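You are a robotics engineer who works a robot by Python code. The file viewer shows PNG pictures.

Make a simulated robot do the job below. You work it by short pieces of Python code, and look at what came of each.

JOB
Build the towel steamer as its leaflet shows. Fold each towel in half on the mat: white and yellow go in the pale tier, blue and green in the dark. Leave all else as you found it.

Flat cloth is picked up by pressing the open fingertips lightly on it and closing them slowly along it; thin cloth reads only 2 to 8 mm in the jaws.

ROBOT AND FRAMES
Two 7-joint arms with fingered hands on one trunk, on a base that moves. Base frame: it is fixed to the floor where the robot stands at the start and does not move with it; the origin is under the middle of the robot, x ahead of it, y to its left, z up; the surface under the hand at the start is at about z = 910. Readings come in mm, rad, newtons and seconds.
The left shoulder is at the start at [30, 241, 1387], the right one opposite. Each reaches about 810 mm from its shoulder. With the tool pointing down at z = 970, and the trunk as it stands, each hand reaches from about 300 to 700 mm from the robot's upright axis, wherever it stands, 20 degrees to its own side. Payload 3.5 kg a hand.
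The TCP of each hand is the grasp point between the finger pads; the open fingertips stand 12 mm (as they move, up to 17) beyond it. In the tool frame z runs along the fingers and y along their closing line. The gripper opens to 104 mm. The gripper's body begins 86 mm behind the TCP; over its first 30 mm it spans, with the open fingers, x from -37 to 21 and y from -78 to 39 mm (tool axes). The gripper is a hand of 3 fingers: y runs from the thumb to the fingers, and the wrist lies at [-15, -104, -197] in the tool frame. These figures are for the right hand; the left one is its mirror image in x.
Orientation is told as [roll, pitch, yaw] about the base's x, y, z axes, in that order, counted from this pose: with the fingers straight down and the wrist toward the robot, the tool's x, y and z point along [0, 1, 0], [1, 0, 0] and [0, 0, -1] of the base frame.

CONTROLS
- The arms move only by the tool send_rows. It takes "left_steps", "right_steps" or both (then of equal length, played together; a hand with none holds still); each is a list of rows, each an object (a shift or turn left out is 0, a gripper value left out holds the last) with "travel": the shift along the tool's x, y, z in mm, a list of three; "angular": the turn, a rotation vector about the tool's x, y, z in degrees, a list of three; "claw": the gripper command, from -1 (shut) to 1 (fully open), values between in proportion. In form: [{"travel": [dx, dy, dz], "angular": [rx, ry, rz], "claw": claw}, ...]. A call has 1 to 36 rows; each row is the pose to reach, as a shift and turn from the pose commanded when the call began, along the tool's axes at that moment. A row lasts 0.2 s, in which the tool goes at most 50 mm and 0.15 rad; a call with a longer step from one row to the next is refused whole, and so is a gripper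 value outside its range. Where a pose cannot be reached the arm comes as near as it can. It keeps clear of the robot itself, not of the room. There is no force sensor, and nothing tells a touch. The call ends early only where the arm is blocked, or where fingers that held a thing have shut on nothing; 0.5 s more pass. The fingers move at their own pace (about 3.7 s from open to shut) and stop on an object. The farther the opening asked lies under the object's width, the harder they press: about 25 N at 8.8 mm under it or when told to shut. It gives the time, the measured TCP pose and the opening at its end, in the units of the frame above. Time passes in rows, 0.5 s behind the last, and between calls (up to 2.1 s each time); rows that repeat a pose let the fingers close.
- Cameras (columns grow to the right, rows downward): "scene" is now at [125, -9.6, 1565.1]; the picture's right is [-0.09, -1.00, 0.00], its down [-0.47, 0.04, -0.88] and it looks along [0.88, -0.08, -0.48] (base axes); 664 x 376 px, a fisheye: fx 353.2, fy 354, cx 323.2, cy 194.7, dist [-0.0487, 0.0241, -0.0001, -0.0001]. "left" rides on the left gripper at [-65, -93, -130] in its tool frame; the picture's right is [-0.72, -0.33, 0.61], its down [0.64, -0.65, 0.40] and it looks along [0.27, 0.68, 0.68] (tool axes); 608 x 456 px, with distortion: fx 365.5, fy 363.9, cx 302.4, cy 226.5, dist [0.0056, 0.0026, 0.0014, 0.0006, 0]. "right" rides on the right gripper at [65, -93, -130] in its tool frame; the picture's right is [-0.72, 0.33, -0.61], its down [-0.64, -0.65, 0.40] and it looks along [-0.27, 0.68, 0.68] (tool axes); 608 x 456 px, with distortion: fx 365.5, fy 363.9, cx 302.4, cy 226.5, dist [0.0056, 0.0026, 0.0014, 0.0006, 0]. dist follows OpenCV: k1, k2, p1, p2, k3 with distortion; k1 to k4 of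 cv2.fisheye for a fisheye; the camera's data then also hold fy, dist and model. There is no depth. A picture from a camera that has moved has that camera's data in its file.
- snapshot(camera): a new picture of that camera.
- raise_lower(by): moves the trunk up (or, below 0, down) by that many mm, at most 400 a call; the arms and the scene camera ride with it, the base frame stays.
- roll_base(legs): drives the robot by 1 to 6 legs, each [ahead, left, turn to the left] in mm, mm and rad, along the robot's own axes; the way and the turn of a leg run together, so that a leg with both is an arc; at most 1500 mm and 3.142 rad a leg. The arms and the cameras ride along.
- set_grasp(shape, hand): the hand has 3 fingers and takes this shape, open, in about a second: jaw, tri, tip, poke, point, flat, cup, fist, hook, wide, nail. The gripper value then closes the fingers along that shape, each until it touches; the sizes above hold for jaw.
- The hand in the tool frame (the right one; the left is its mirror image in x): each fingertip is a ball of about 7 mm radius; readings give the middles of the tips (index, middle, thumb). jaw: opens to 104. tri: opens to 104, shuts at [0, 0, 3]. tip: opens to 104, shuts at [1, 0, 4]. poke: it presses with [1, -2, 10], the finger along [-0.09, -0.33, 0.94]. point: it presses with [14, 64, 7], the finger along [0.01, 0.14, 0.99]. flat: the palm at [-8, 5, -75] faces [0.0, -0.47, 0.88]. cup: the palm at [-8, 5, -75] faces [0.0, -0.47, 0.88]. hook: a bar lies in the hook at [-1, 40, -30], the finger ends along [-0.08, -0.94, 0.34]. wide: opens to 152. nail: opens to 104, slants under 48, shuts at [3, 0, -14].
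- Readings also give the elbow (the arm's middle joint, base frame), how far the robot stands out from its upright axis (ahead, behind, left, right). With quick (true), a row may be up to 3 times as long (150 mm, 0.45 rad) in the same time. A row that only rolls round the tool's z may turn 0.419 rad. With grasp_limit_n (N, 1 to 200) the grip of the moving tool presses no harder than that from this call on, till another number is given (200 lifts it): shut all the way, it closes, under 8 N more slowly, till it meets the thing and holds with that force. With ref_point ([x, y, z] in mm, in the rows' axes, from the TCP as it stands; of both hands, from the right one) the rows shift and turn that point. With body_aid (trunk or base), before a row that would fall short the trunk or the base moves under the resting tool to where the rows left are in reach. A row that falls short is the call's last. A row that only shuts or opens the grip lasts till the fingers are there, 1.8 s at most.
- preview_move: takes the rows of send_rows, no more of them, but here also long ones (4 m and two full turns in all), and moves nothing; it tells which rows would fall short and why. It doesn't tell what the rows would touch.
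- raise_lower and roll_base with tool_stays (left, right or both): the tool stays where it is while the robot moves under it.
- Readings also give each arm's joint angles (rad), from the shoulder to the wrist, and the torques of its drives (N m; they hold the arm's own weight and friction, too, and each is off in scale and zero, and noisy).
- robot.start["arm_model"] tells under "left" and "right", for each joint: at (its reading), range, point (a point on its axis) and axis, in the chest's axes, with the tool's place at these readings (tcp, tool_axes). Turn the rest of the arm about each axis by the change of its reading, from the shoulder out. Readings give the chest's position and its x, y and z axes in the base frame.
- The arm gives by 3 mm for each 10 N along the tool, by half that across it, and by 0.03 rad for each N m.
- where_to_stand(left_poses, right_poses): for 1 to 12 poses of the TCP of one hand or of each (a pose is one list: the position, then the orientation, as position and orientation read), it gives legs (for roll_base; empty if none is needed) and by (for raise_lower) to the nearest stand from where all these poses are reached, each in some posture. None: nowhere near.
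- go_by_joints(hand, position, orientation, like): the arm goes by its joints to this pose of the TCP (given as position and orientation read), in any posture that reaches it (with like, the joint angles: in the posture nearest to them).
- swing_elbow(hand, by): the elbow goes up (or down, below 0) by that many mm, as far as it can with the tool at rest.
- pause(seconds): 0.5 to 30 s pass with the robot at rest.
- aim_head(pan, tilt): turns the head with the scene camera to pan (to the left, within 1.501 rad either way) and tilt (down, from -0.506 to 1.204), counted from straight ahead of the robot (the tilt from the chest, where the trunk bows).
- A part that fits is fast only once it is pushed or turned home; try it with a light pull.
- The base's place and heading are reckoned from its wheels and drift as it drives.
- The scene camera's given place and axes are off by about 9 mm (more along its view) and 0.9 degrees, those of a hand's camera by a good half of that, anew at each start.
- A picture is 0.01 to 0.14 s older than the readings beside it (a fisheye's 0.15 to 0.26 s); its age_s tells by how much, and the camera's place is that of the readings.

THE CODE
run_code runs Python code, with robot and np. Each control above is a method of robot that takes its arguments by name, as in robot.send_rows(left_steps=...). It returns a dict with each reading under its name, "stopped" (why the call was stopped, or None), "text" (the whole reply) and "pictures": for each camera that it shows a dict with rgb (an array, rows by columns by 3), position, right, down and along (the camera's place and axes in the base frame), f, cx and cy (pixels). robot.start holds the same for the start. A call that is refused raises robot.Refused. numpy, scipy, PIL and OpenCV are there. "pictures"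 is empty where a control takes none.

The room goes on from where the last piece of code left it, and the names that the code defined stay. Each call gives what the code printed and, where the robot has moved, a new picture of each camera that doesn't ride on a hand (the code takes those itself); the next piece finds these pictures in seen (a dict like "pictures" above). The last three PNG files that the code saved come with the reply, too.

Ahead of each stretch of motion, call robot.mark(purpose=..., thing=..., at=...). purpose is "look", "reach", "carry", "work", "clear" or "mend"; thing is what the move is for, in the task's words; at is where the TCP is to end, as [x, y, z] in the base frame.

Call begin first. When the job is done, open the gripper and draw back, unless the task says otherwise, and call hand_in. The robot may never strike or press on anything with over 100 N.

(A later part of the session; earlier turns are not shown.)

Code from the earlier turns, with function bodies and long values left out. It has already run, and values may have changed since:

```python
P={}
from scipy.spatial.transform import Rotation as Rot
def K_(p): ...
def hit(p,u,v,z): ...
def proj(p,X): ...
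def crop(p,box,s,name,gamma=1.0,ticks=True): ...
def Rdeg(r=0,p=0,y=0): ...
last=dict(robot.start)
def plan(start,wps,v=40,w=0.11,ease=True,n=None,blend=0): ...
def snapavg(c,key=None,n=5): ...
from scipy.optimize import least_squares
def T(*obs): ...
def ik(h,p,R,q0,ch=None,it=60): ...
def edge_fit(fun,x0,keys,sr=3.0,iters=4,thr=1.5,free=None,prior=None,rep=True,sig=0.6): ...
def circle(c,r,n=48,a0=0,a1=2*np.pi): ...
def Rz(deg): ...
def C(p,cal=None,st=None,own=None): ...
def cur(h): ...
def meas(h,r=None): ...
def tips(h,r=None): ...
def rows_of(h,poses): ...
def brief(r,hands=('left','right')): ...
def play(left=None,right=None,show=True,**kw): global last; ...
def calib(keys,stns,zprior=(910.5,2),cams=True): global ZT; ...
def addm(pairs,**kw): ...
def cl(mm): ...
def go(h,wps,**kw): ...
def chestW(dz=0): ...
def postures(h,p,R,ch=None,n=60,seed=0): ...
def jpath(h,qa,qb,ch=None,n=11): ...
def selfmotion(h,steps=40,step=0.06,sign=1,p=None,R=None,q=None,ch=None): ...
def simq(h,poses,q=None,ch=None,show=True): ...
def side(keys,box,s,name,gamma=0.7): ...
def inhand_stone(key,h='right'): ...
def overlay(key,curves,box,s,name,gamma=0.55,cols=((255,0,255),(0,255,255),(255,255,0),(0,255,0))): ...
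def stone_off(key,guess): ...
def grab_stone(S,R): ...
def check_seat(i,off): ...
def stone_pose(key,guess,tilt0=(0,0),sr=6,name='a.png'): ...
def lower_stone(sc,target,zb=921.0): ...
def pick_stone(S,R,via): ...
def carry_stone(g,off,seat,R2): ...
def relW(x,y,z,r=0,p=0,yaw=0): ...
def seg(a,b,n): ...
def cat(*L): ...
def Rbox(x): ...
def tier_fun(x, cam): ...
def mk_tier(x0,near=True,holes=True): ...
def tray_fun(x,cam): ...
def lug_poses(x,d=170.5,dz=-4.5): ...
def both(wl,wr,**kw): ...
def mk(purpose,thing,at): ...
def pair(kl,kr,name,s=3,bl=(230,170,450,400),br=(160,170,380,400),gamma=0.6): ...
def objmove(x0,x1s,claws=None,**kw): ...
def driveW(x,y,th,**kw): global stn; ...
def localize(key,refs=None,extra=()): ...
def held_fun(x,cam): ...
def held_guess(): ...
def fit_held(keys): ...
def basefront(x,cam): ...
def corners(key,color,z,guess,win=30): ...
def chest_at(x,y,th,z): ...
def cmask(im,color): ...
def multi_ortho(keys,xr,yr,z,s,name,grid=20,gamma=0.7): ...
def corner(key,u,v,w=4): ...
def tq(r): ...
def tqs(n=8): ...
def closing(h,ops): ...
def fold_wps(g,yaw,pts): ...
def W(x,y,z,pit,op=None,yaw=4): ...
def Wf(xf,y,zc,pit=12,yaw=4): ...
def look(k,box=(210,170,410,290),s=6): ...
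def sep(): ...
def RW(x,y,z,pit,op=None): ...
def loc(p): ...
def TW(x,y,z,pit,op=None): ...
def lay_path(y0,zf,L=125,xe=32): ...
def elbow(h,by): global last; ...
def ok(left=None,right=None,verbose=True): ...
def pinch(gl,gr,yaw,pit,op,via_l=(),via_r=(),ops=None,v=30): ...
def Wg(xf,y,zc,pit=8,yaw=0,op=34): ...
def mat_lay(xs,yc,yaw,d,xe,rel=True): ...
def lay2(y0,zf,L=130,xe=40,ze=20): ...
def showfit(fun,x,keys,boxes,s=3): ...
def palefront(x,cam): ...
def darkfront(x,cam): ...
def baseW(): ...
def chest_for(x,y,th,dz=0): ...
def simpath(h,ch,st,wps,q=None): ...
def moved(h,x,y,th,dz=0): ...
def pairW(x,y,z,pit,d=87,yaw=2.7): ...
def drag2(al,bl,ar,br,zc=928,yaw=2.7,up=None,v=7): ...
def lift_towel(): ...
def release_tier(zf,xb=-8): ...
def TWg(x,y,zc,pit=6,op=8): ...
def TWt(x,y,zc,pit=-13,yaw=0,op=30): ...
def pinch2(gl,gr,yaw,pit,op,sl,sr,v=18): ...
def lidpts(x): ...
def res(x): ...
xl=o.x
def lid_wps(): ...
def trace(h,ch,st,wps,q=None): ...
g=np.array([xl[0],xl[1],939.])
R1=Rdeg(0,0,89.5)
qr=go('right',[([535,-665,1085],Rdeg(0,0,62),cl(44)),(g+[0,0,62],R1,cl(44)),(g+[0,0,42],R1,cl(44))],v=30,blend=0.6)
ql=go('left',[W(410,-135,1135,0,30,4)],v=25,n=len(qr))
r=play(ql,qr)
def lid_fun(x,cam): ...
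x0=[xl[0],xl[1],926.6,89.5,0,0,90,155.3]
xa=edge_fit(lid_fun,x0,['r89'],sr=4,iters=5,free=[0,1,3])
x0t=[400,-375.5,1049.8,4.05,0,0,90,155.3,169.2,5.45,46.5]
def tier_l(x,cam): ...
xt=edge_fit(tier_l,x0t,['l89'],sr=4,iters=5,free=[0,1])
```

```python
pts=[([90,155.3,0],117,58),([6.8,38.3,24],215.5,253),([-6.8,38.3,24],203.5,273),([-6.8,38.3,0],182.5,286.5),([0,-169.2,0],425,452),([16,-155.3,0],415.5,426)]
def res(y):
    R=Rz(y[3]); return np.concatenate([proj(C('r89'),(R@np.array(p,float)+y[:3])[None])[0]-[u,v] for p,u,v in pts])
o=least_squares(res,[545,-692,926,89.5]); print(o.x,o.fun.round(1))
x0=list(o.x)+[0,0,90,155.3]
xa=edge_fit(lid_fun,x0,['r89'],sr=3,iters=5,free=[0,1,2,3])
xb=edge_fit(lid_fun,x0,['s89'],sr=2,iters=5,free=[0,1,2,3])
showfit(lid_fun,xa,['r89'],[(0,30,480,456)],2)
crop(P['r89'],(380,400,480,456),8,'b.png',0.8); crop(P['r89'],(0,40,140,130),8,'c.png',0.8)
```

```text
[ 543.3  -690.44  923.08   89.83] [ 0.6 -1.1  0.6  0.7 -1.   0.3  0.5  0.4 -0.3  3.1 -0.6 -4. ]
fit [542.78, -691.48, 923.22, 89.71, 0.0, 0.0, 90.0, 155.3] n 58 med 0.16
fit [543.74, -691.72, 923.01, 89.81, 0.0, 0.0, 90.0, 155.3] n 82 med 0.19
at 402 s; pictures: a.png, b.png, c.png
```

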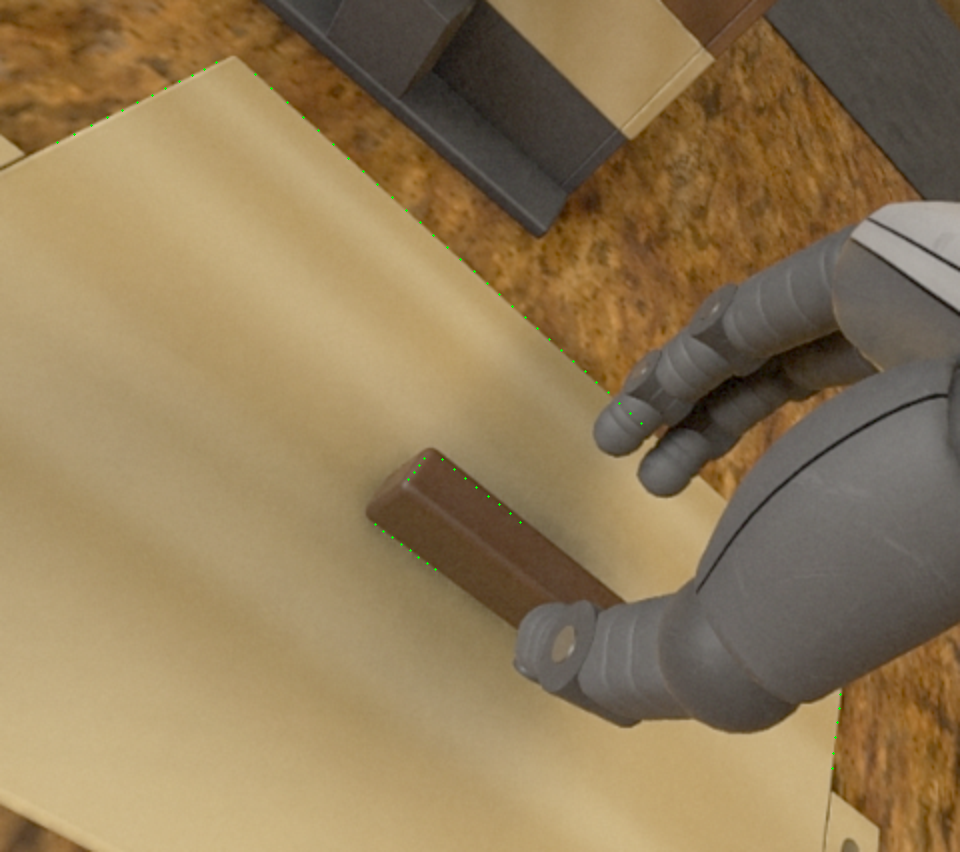

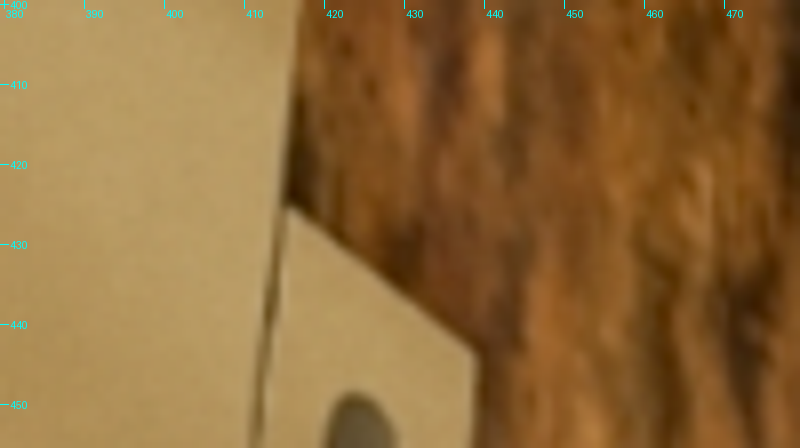

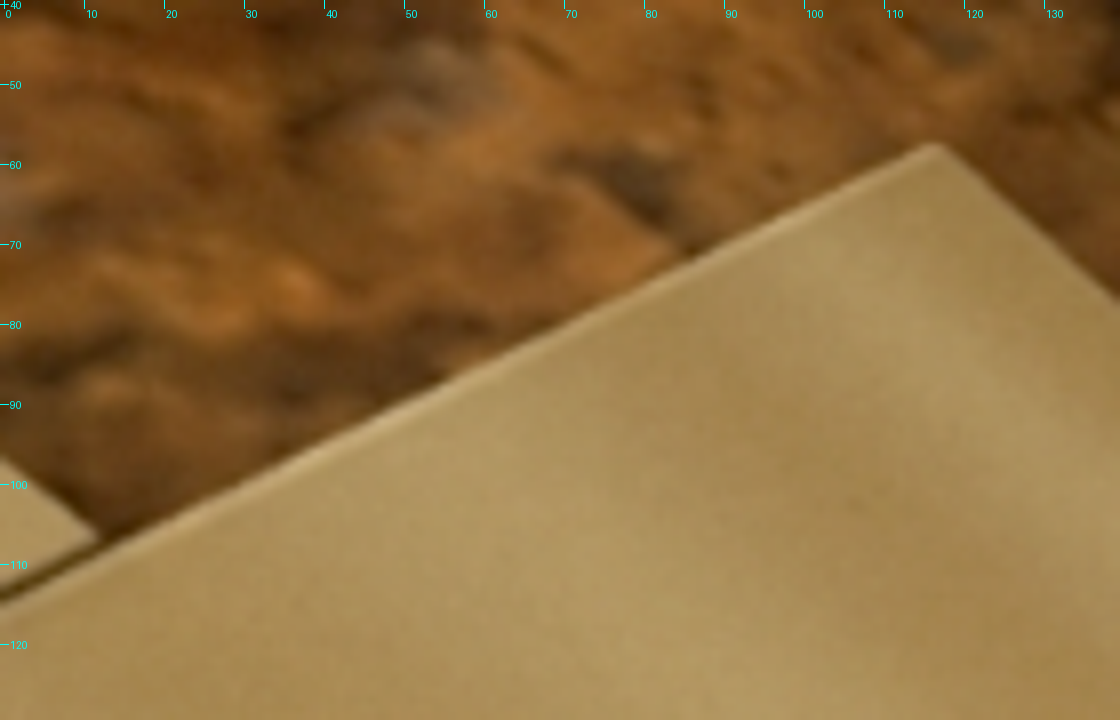

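```python
g=np.array([543.0,-691.5,936.8]); R1=Rdeg(0,0,89.7)
qr=go('right',[(g+[0,0,18],R1,cl(36)),(g,R1,cl(32))],v=16)
qr+=[(g,R1,cl(o)) for o in (22,0,0)]
ok(None,qr)
r=play(None,qr,grasp_limit_n=22); tq(r); print(r['right_fingertips'])
look('90',(300,100,540,300),4)
```

```text
right elbow min z 1223 end [ 299. -855. 1223.]
t 404.9 stopped: None
  right W [ 541.83 -691.68  938.1 ] [-0.  -0.1 89.8] open 15.4 elbow [287.0, -871.0, 1225.0] q [0.901, 0.497, -1.016, 0.84, 1.679, -1.155, -1.477]
  tq [7.64, 8.56, 5.14, 1.52, -0.33, 0.55, -0.08] [12.54, 1.39, 3.17, 3.61, 0.47, -0.04, 0.05]
[[4.8, 13.1, 3.1], [-11.5, 13.2, 2.9], [0.1, -11.9, 2.4]]
at 405 s; pictures: scene, a.png, b.png
```

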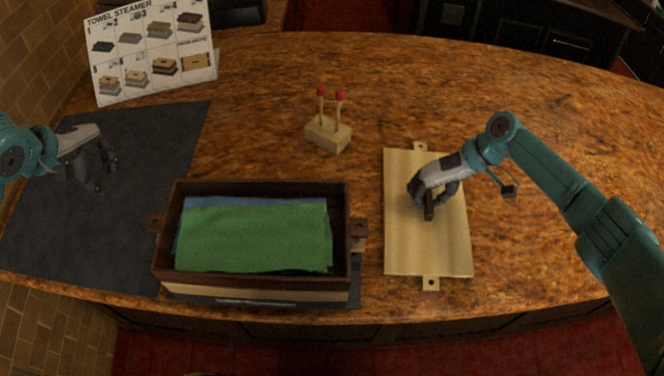

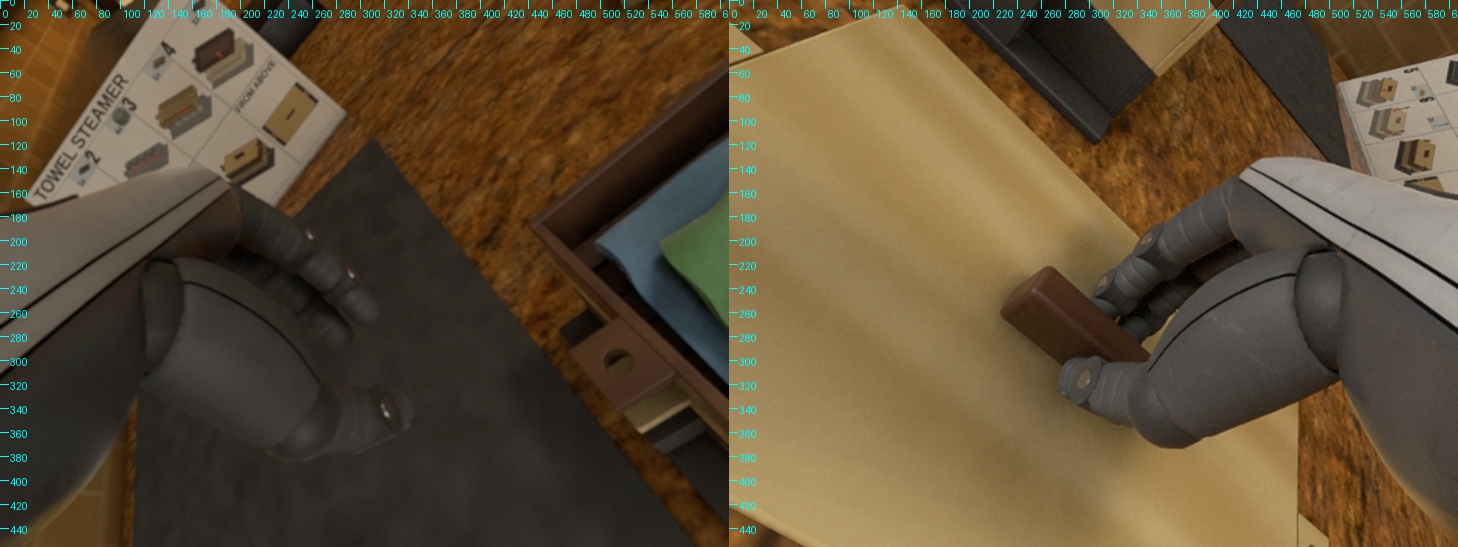

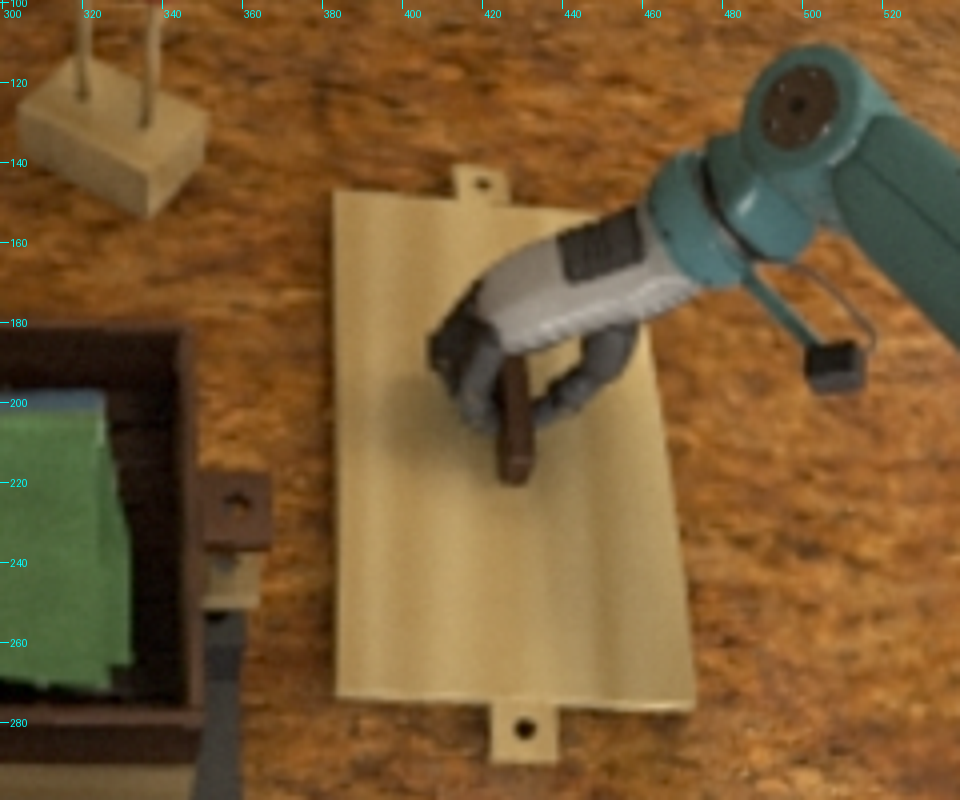

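```python
qr=go('right',[(g+[0,0,30],R1),([535,-690,1060],Rdeg(0,0,86)),([520,-675,1108],Rdeg(0,0,78))],v=22,blend=0.6)
ok(None,qr)
mk('carry','lid',[400,-375.5,1070])
r=play(None,qr); tq(r); print(r['right_fingertips'])
look('91',(300,80,560,300),4)
def lid_guess():
    p,R=meas('right')[:2]; Rl=R@Rdeg(0,0,0).T; c=p+Rl@[0,0,-14.5]
    e=Rot.from_matrix(Rl).as_euler('xyz',degrees=True); return [c[0],c[1],c[2],e[2],e[0],e[1],90,155.3]
x0=lid_guess(); print(np.round(x0,2))
def lid_r(x,cam):
    R=Rbox(x); hw,hl=90,155.3
    L=[seg([hw,0,0],[hw,hl-5,0],30),seg([hw-12,hl,0],[22,hl,0],12),seg([-6.8,14,0],[-6.8,36,0],8),seg([6.8,12,24],[6.8,36,24],8),seg([20,-hl,0],[50,-hl,0],6),seg([-hw,10,0],[-hw,25,0],4)]
    X,Tg=cat(*L); return X@R.T+x[:3],Tg@R.T
xh=edge_fit(lid_r,x0,['r91'],sr=5,iters=6,free=[0,1,2,3,4,5],prior=[3,3,2,2,3,3,1,1])
showfit(lid_r,xh,['r91'],[(0,0,608,456)],2)
```

```text
right elbow min z 1227 end [ 282. -936. 1281.]
t 407.6 stopped: None
  right W [ 518.76 -675.07 1109.5 ] [ 0.2  0.1 78. ] open 14.7 elbow [268.0, -950.0, 1279.9] q [1.019, 0.801, -0.983, 1.562, 1.588, -1.204, -0.717]
  tq [8.22, 8.06, 5.24, 1.62, -0.33, 0.52, -0.01] [12.44, 2.37, 6.68, 3.17, 0.64, 0.67, 0.01]
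[[4.8, 13.0, 4.1], [-9.7, 14.3, 2.7], [0.1, -11.9, 2.4]]
[ 518.71 -675.09 1095.     77.96    0.17    0.11   90.    155.3 ]
fit [522.04, -676.43, 1096.26, 79.74, 1.84, 2.77, 90.0, 155.3] n 71 med 0.17
at 408 s; pictures: scene, b.png, a.png
```

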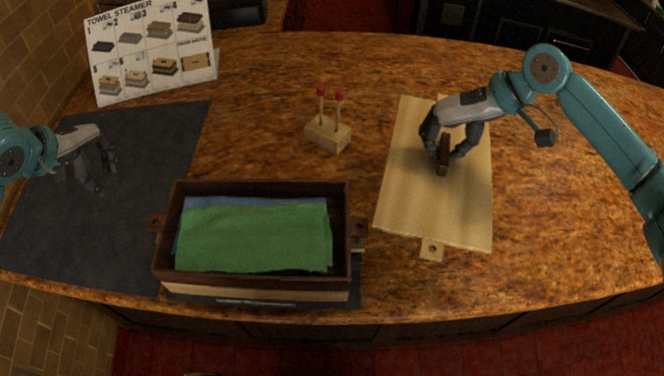

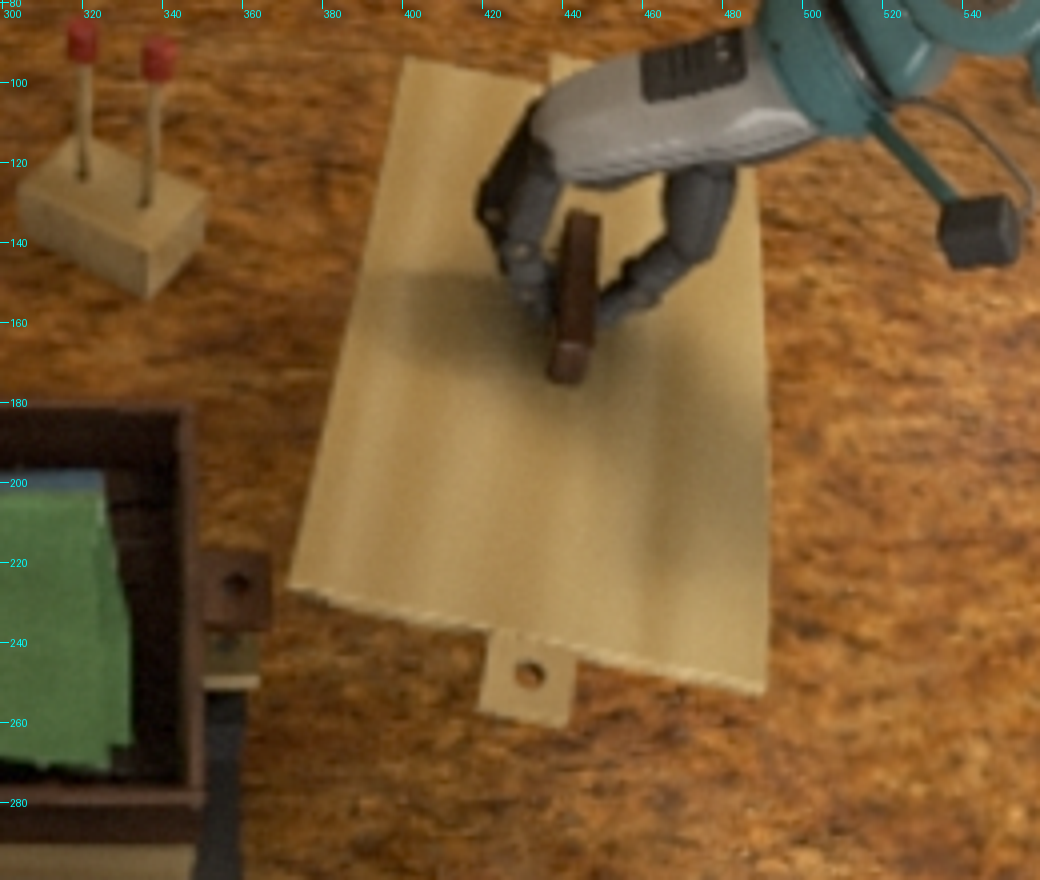

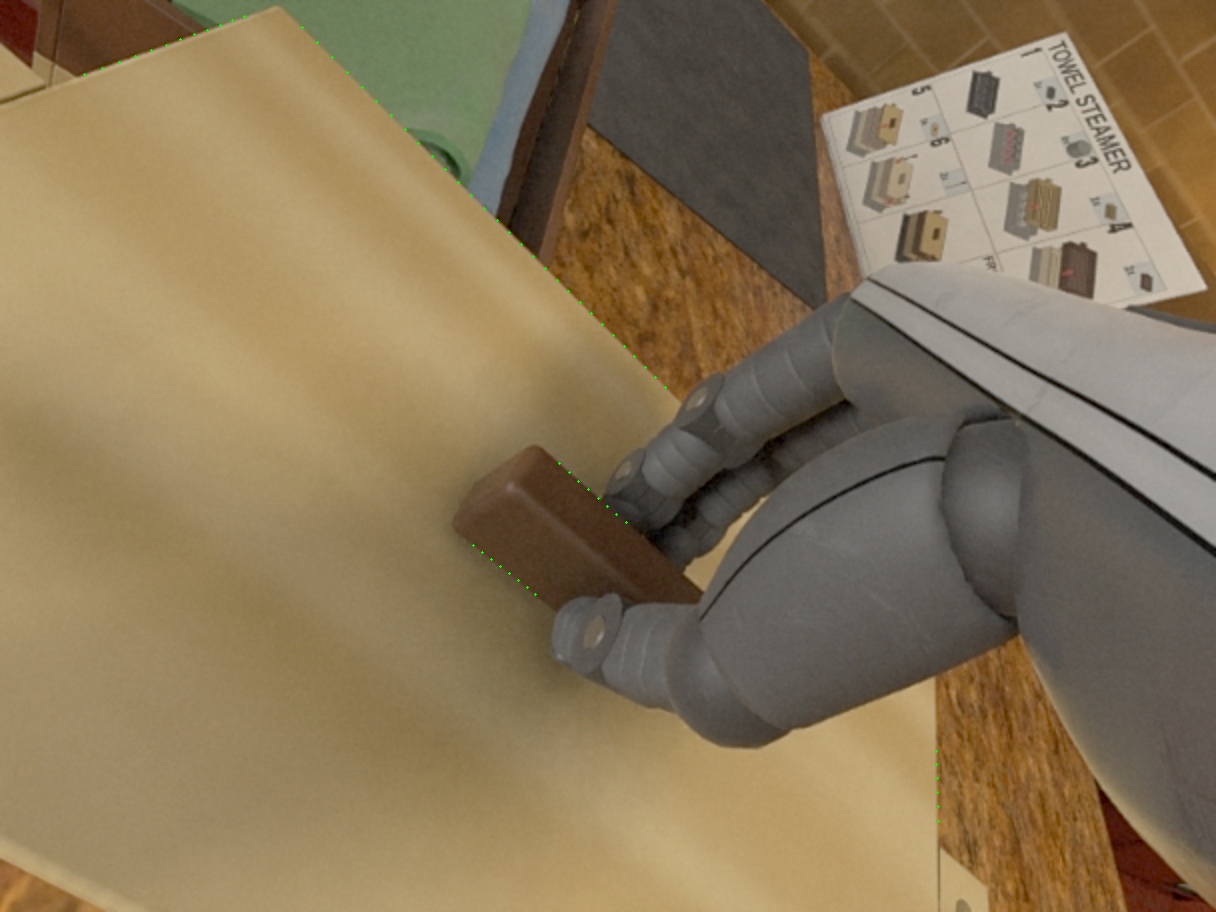

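```python
qr=go('right',[([470,-560,1108],Rdeg(0,0,45)),([402,-400,1106],Rdeg(0,0,8)),([399,-375.5,1098],Rdeg(0,0,4.05))],v=26,w=0.1,blend=0.8)
ok(None,qr)
r=play(None,qr); tq(r); print(r['right_fingertips'])
look('92',(120,130,400,320),4)
print(np.round(lid_guess(),2))
```

```text
right elbow min z 1216 end [ 302. -667. 1217.]
t 411.1 stopped: None
  right W [ 397.56 -375.42 1098.8 ] [-0.1 -0.1  4. ] open 15.4 elbow [309.0, -684.0, 1237.0] q [1.035, -0.115, -1.395, 1.676, 0.346, -1.843, 1.484]
  tq [7.54, 9.14, 5.94, 1.49, -0.22, 0.56, -0.06] [11.55, -4.63, 5.25, 4.19, -0.9, 0.1, 0.08]
[[4.8, 13.0, 4.1], [-11.0, 13.3, 2.2], [1.1, -13.5, 1.8]]
[ 397.59 -375.45 1084.3     4.05   -0.11   -0.11   90.    155.3 ]
at 411 s; pictures: scene, a.png, b.png
```

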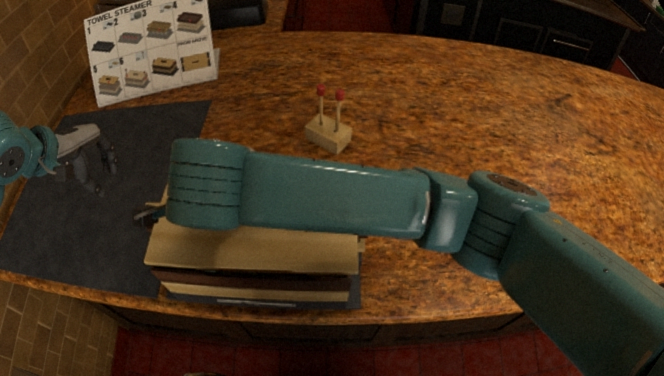

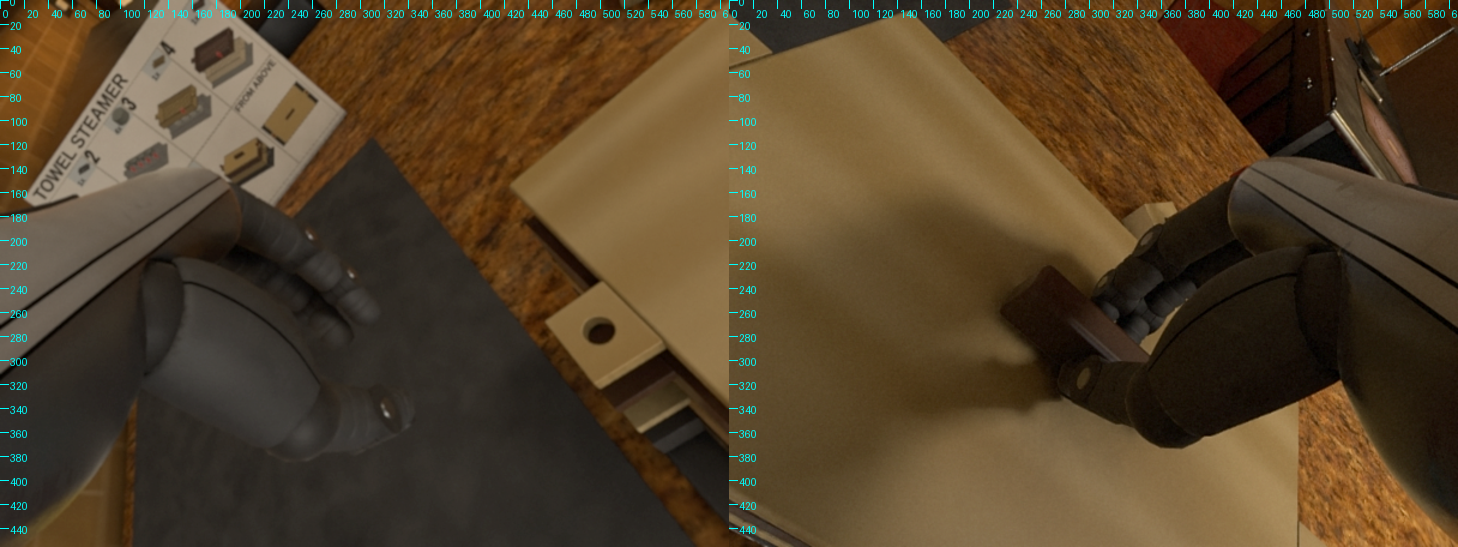

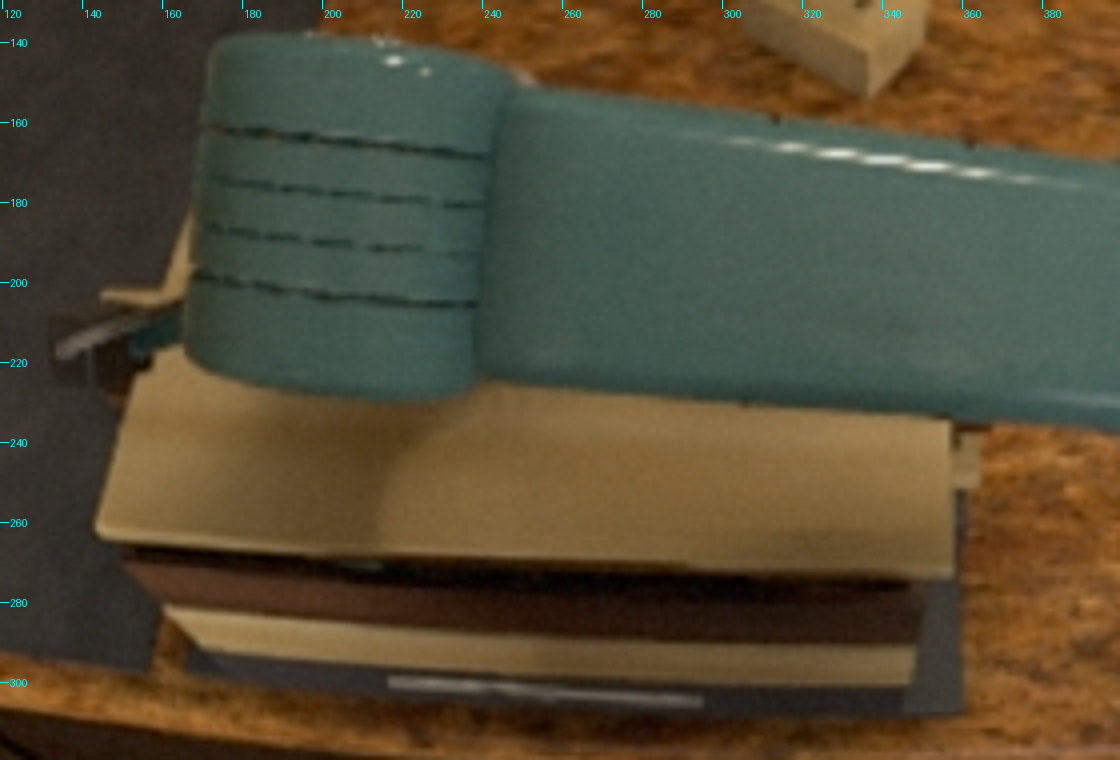

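```python
def lid3(x,cam):
    R=Rbox(x); hw,hl=90,155.2
    if cam['cam']=='right':
        L=[seg([hw,0,0],[hw,hl-5,0],30),seg([hw-12,hl,0],[22,hl,0],12),seg([20,-hl,0],[50,-hl,0],6)]
    elif cam['cam']=='left':
        L=[seg([hw,50,0],[hw,hl-4,0],24),seg([hw-4,hl,0],[20,hl,0],12),seg([-20,hl,0],[-50,hl,0],6),circle([0,169.1,-1],5.5,16),seg([16,hl+4,-1],[16,hl+25,-1],5)]
    else:
        L=[seg([-hw,-hl+6,-6],[-hw,hl-6,-6],30),seg([-hw+4,hl,0],[-40,hl,0],10),seg([-hw+4,-hl,0],[-42,-hl,0],10)]
    X,Tg=cat(*L); return X@R.T+x[:3],Tg@R.T
x0=lid_guess()[:6]
pts=[('l92',[90,155.2,0],425.5,155),('l92',[0,169.1,-1],499,275),('r92',[90,155.2,0],139,3),('s92',[-90,155.2,-3],143.5,262),('s92',[-90,-155.2,-6],358,274),('r92',[16,-155.2,0],474.5,433)]
def res(y):
    R=Rbox(y); return np.concatenate([proj(C(k),(R@np.array(p,float)+y[:3])[None])[0]-[u,v] for k,p,u,v in pts]+[(y-x0)/np.array([3,3,2,2,3,3])*0.5])
o=least_squares(res,x0,loss='soft_l1'); print(o.x.round(2),o.fun.round(1))
xh=edge_fit(lid3,o.x,['l92','r92','s92'],sr=3,iters=6)
def tier3(x,cam):
    R=Rbox(x)
    if cam['cam']=='left': L=[seg([90,40,0],[90,150,0],20),seg([85,155.2,0],[22,155.2,0],12),circle([0,169.1,-1],5.5,16),seg([16,159,-1],[16,180,-1],5)]
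    else: L=[seg([90,-148,0],[90,148,0],30),seg([-84,155.2,0],[-25,155.2,0],8),seg([25,155.2,0],[84,155.2,0],8),seg([-84,-155.2,0],[-25,-155.2,0],8),seg([25,-155.2,0],[84,-155.2,0],8),seg([-90,-148,-46],[-90,148,-46],30)]
    X,Tg=cat(*L); return X@R.T+x[:3],Tg@R.T
xt=edge_fit(tier3,[398.6,-375.4,1049.8,4.05,0,0],['l89','s89'],sr=2.5,iters=6,free=[0,1,2,3])
xt2=edge_fit(tier3,[398.6,-375.4,1049.8,4.05,0,0],['s89'],sr=2.5,iters=6,free=[0,1,3])
xt3=edge_fit(tier3,[398.6,-375.4,1049.8,4.05,0,0],['l89'],sr=2.5,iters=6,free=[0,1,3])
overlay('l92',[lid3(xh,C('l92'))[0]],(410,0,608,340),4,'a.png')
overlay('s92',[lid3(xh,C('s92'))[0]],(130,210,380,300),5,'b.png')
overlay('s89',[tier3(xt,C('s89'))[0]],(130,170,380,310),5,'c.png')
```

```text
[ 395.71 -377.51 1087.92    3.21    0.51    3.2 ] [-2.6  0.3  2.5  0.7  8.1  0.5 -5.9 -2.7 -4.4  0.7  0.1 -0.6 -0.3 -0.3  0.9 -0.2  0.1  0.6]
fit [397.71, -376.75, 1086.25, 3.05, -0.08, 2.66] n 112 med 0.22
fit [399.73, -375.23, 1048.36, 3.97, 0.0, 0.0] n 110 med 0.23
fit [399.17, -375.22, 1049.8, 3.98, 0.0, 0.0] n 71 med 0.24
fit [398.74, -375.2, 1049.8, 3.96, 0.0, 0.0] n 51 med 0.28
at 411 s; pictures: a.png, b.png, c.png
```

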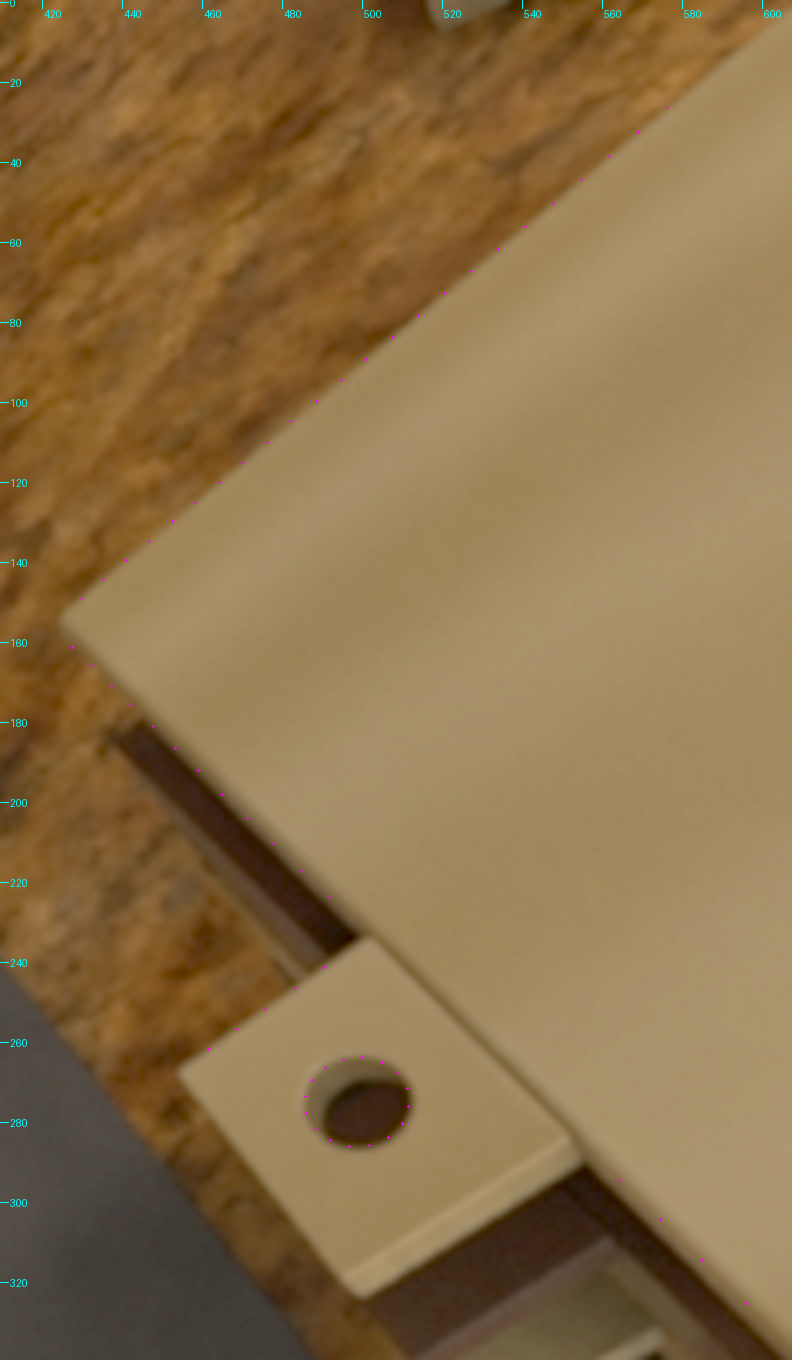

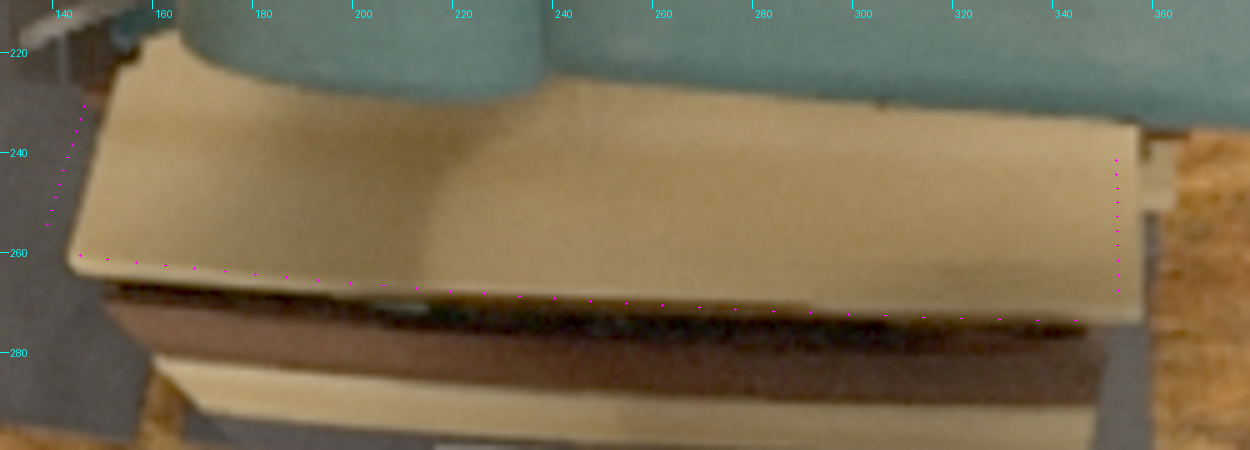

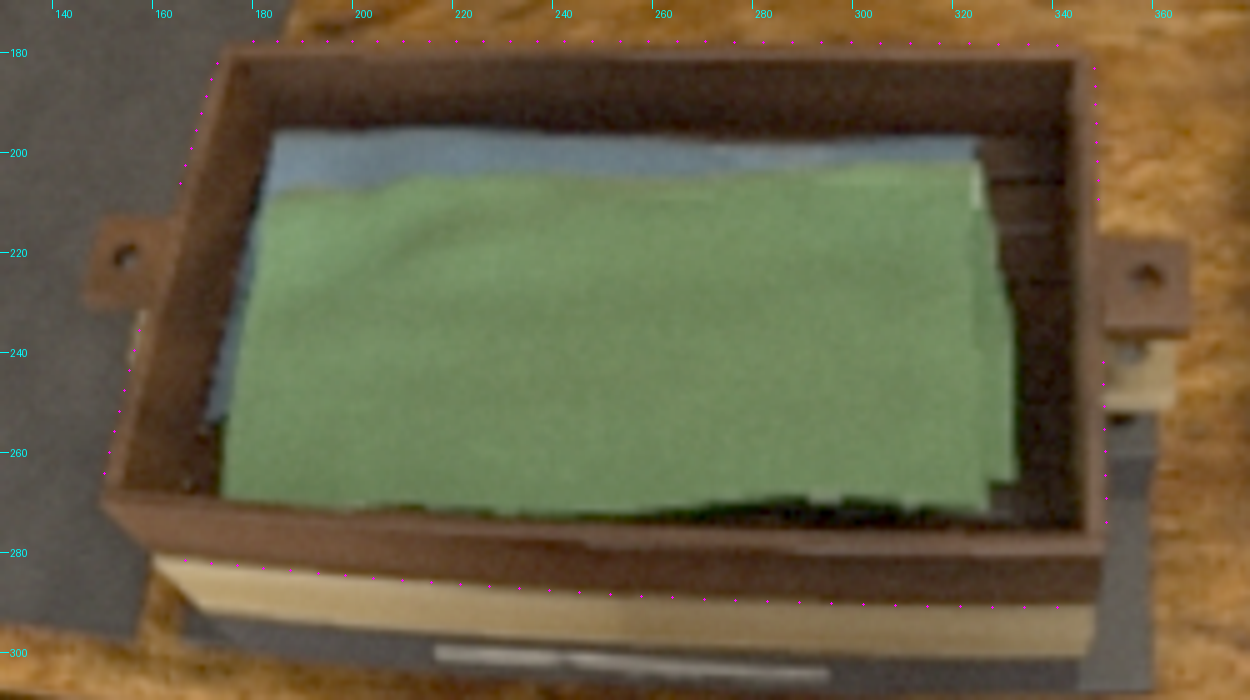

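```python
crop(P['r92'],(0,0,220,100),5,'a.png',0.7)
pts=[('l92',[90,155.2,0],425.2,154.5),('l92',[0,169.1,-1],498.7,275),('l92',[16,183,-1],454,267),('l92',[-16,183,-1],496,318),('s92',[-90,155.2,0],143.3,261),('s92',[-90,-155.2,-6],358,273.6)]
def res(y):
    R=Rbox(y); return np.concatenate([proj(C(k),(R@np.array(p,float)+y[:3])[None])[0]-[u,v] for k,p,u,v in pts]+[(y-x0)/np.array([3,3,2,3,5,5])*0.2])
o=least_squares(res,x0); print(o.x.round(2),o.fun.round(1))
xh=edge_fit(lid3,o.x,['l92','s92'],sr=3,iters=6,prior=[3,3,2,3,5,5])
overlay('r92',[lid3(xh,C('r92'))[0]],(0,0,608,456),2,'c.png')
overlay('s92',[lid3(xh,C('s92'))[0]],(130,210,380,300),5,'b.png')
for k in ('s89','s92'): print(k,C(k)['position'],C(k)['along'],P[k].get('own'))
```

```text
[ 400.41 -377.19 1082.37    2.75   -1.8     0.04] [-2.2  0.7  0.7 -0.9  2.1 -0.1  0.8 -0.7 -1.3 -1.3 -5.1 -0.3  0.2 -0.1 -0.2 -0.1 -0.1  0. ]
fit [402.65, -376.7, 1076.76, 2.91, -0.9, -0.56] n 94 med 0.27
s89 [ 136.39 -514.07 1514.14] [ 0.57  0.05 -0.82] None
s92 [ 136.49 -513.87 1514.84] [ 0.57  0.05 -0.82] None
at 411 s; pictures: a.png, c.png, b.png
```

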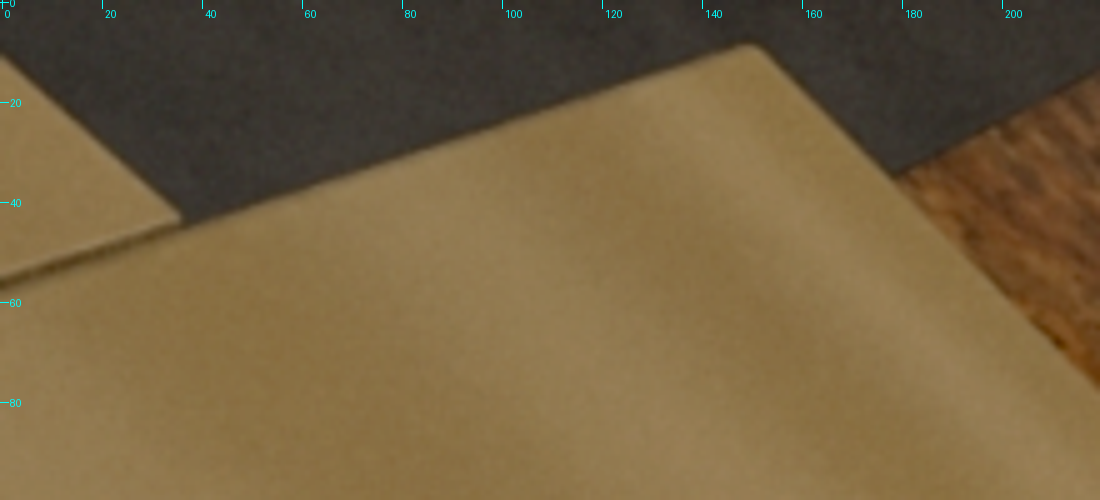

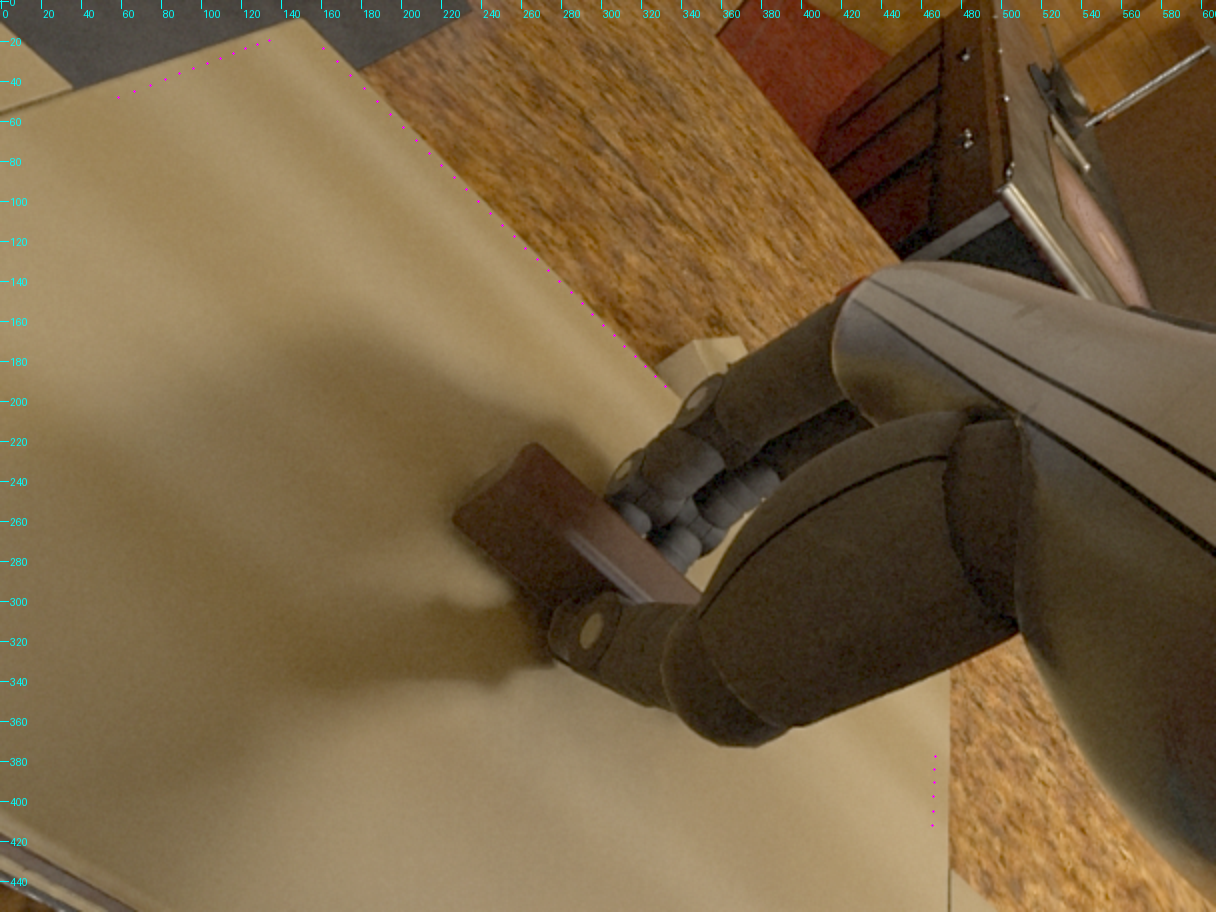

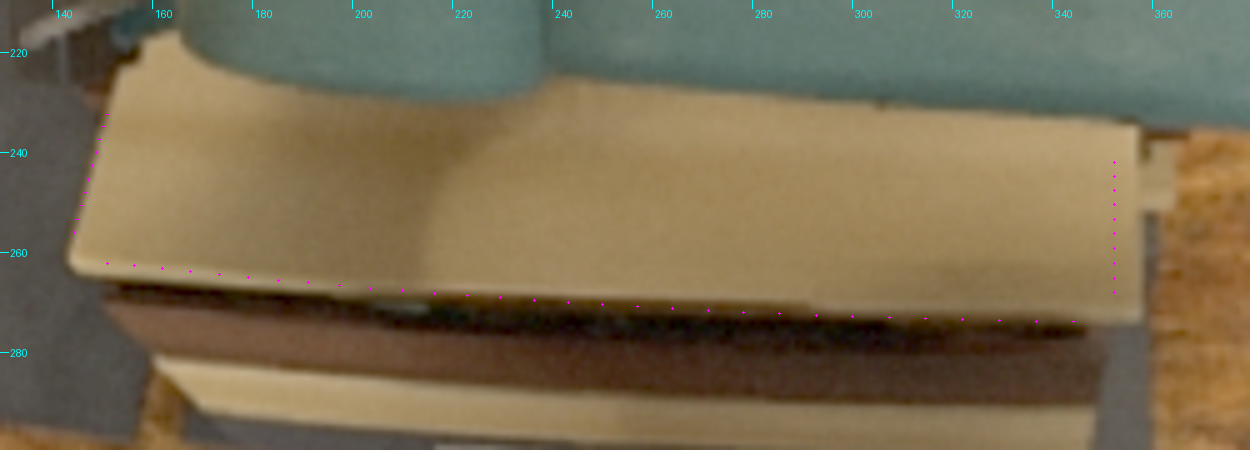

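```python
pts=[('l92',[90,155.2,0],425.2,154.5),('l92',[0,169.1,-1],498.7,275),('l92',[16,183,-1],454,267),('l92',[-16,183,-1],496,318),('s92',[-90,155.2,0],143.3,261),('s92',[-90,-155.2,-6],358,273.6),
('r92',[90,155.2,0],150,7.5),('r92',[16,157,-1],36,42.5),('r92',[6.8,38.3,24],266.5,220.5),('r92',[-6.8,38.3,0],226,258)]
def res(y,sel=None):
    R=Rbox(y); return np.concatenate([proj(C(k),(R@np.array(p,float)+y[:3])[None])[0]-[u,v] for k,p,u,v in pts if sel is None or k[0] in sel])
for sel in ('lrs','lr','rs','ls','r','l'):
    o=least_squares(res,x0,args=(sel,)); print(sel,o.x.round(2),o.fun.round(1))
for z in (1075,1080,1085): print(z,hit(C('s92'),143.3,261,z),hit(C('s92'),358,273.6,z-6),hit(C('l92'),425.2,154.5,z),hit(C('r92'),150,7.5,z))
print(T(('l92',425.2,154.5),('r92',150,7.5)))
```

```text
lrs [ 400.13 -377.41 1082.58    3.22   -0.3     0.91] [-3.4  0.3  0.9 -1.3  1.1 -0.4  1.  -0.2 -2.6 -1.9 -4.6 -0.2 -0.1  0.1 -0.5  1.4  0.3 -1.  -0.2  1.3]
lr [ 398.51 -377.2  1084.2     2.72   -0.62    1.4 ] [-2.5 -0.   0.3 -1.1  0.7 -0.4 -0.2 -0.   0.3  0.9 -1.2  0.2  0.4 -1.2 -0.6  1.7]
rs [ 402.21 -377.8  1079.74    3.96    0.79    0.76] [-1.6 -1.8 -3.9 -1.2 -0.7 -1.4  0.4  1.6  0.5  0.1  0.2  1.2]
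ls [ 400.46 -377.19 1082.22    2.76   -1.76    0.03] [-2.2  0.7  0.7 -0.9  2.1 -0.1  0.8 -0.7 -1.2 -1.3 -5.1 -0.3]
r [ 401.2  -377.37 1080.58    3.48    0.67    1.49] [-0.3 -0.3  0.4  0.1  0.3 -0.7 -0.5  0.8]
l [ 396.35 -376.99 1073.79    2.02    2.42    0.87] [-0.4  0.2  0.5 -0.1  0.7 -0.5 -0.9  0.4]
1075 [ 302.37 -227.84 1075.  ] [ 323.18 -544.33 1069.  ] [ 484.32 -219.32 1075.  ] [ 488.19 -213.79 1075.  ]
1080 [ 300.49 -231.09 1080.  ] [ 321.09 -543.99 1074.  ] [ 479.94 -219.05 1080.  ] [ 481.76 -217.14 1080.  ]
1085 [ 298.6  -234.34 1085.  ] [ 318.99 -543.65 1079.  ] [ 475.57 -218.77 1085.  ] [ 475.34 -220.49 1085.  ]
(array([ 477.83, -219.  , 1082.77]), [0.3, 0.3])
at 411 s; pictures: none, as the robot has not moved
```

```python
def lid4(x,cam):
    R=Rbox(x); hw,hl=x[6],x[7]; hh=x[8]; k=cam['key']
    if k=='r89': L=[seg([hw,-20,0],[hw,hl-5,0],30),seg([hw-5,hl,0],[22,hl,0],12),seg([22,-hl,0],[55,-hl,0],6),seg([-hw,10,0],[-hw,30,0],5),seg([-6.8,12,0],[-6.8,36,0],8),seg([6.8,5,24],[6.8,36,24],8)]
    elif k=='r90': L=[seg([hw,0,0],[hw,hl-5,0],30),seg([hw-12,hl,0],[22,hl,0],12),seg([22,-hl,0],[55,-hl,0],6),seg([-hw,10,0],[-hw,30,0],5),seg([-6.8,14,0],[-6.8,36,0],8),seg([6.8,12,24],[6.8,36,24],8)]
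    else: L=[seg([hw,-hl+5,0],[hw,hl-5,0],30),seg([-hw,0,0],[-hw,hl-5,0],20),seg([hw-5,-hl,0],[22,-hl,0],8),seg([hw-5,hl,-6],[22,hl,-6],8),seg([-hw+5,hl,-6],[-22,hl,-6],8)]
    X,Tg=cat(*L); return X@R.T+x[:3],Tg@R.T
for k in P: P[k]['key']=k
x0l=[542.8,-691.5,923.2,89.7,0,0,90,155.3,169]
xa=edge_fit(lid4,x0l,['r89','r90'],sr=4,iters=6,free=[0,1,2,3,6,7])
xb=edge_fit(lid4,x0l,['r89','r90','s89'],sr=3,iters=6,free=[0,1,2,3,6,7])
showfit(lid4,xa,['r89','r90'],[(0,0,608,456),(0,0,608,456)],2)
for z in (921,922,923): print(z,hit(C('r89'),425,453.5,z),hit(C('s89'),430.6,281.2,z),hit(C('s89'),420.3,145.2,z),hit(C('r89'),439,443,z))
```

```text
fit [542.34, -691.67, 924.22, 89.53, 0.0, 0.0, 88.83, 154.46, 169.0] n 127 med 0.11
fit [542.68, -691.54, 923.69, 89.65, 0.0, 0.0, 89.53, 154.98, 169.0] n 194 med 0.17
921 [ 715.3  -688.76  921.  ] [ 375.91 -690.73  921.  ] [ 715.77 -694.47  921.  ] [ 730.08 -675.06  921.  ]
922 [ 714.02 -689.28  922.  ] [ 375.51 -690.43  922.  ] [ 714.8  -694.17  922.  ] [ 728.72 -675.66  922.  ]
923 [ 712.74 -689.81  923.  ] [ 375.11 -690.13  923.  ] [ 713.82 -693.87  923.  ] [ 727.36 -676.26  923.  ]
at 411 s; pictures: a.png, b.png
```

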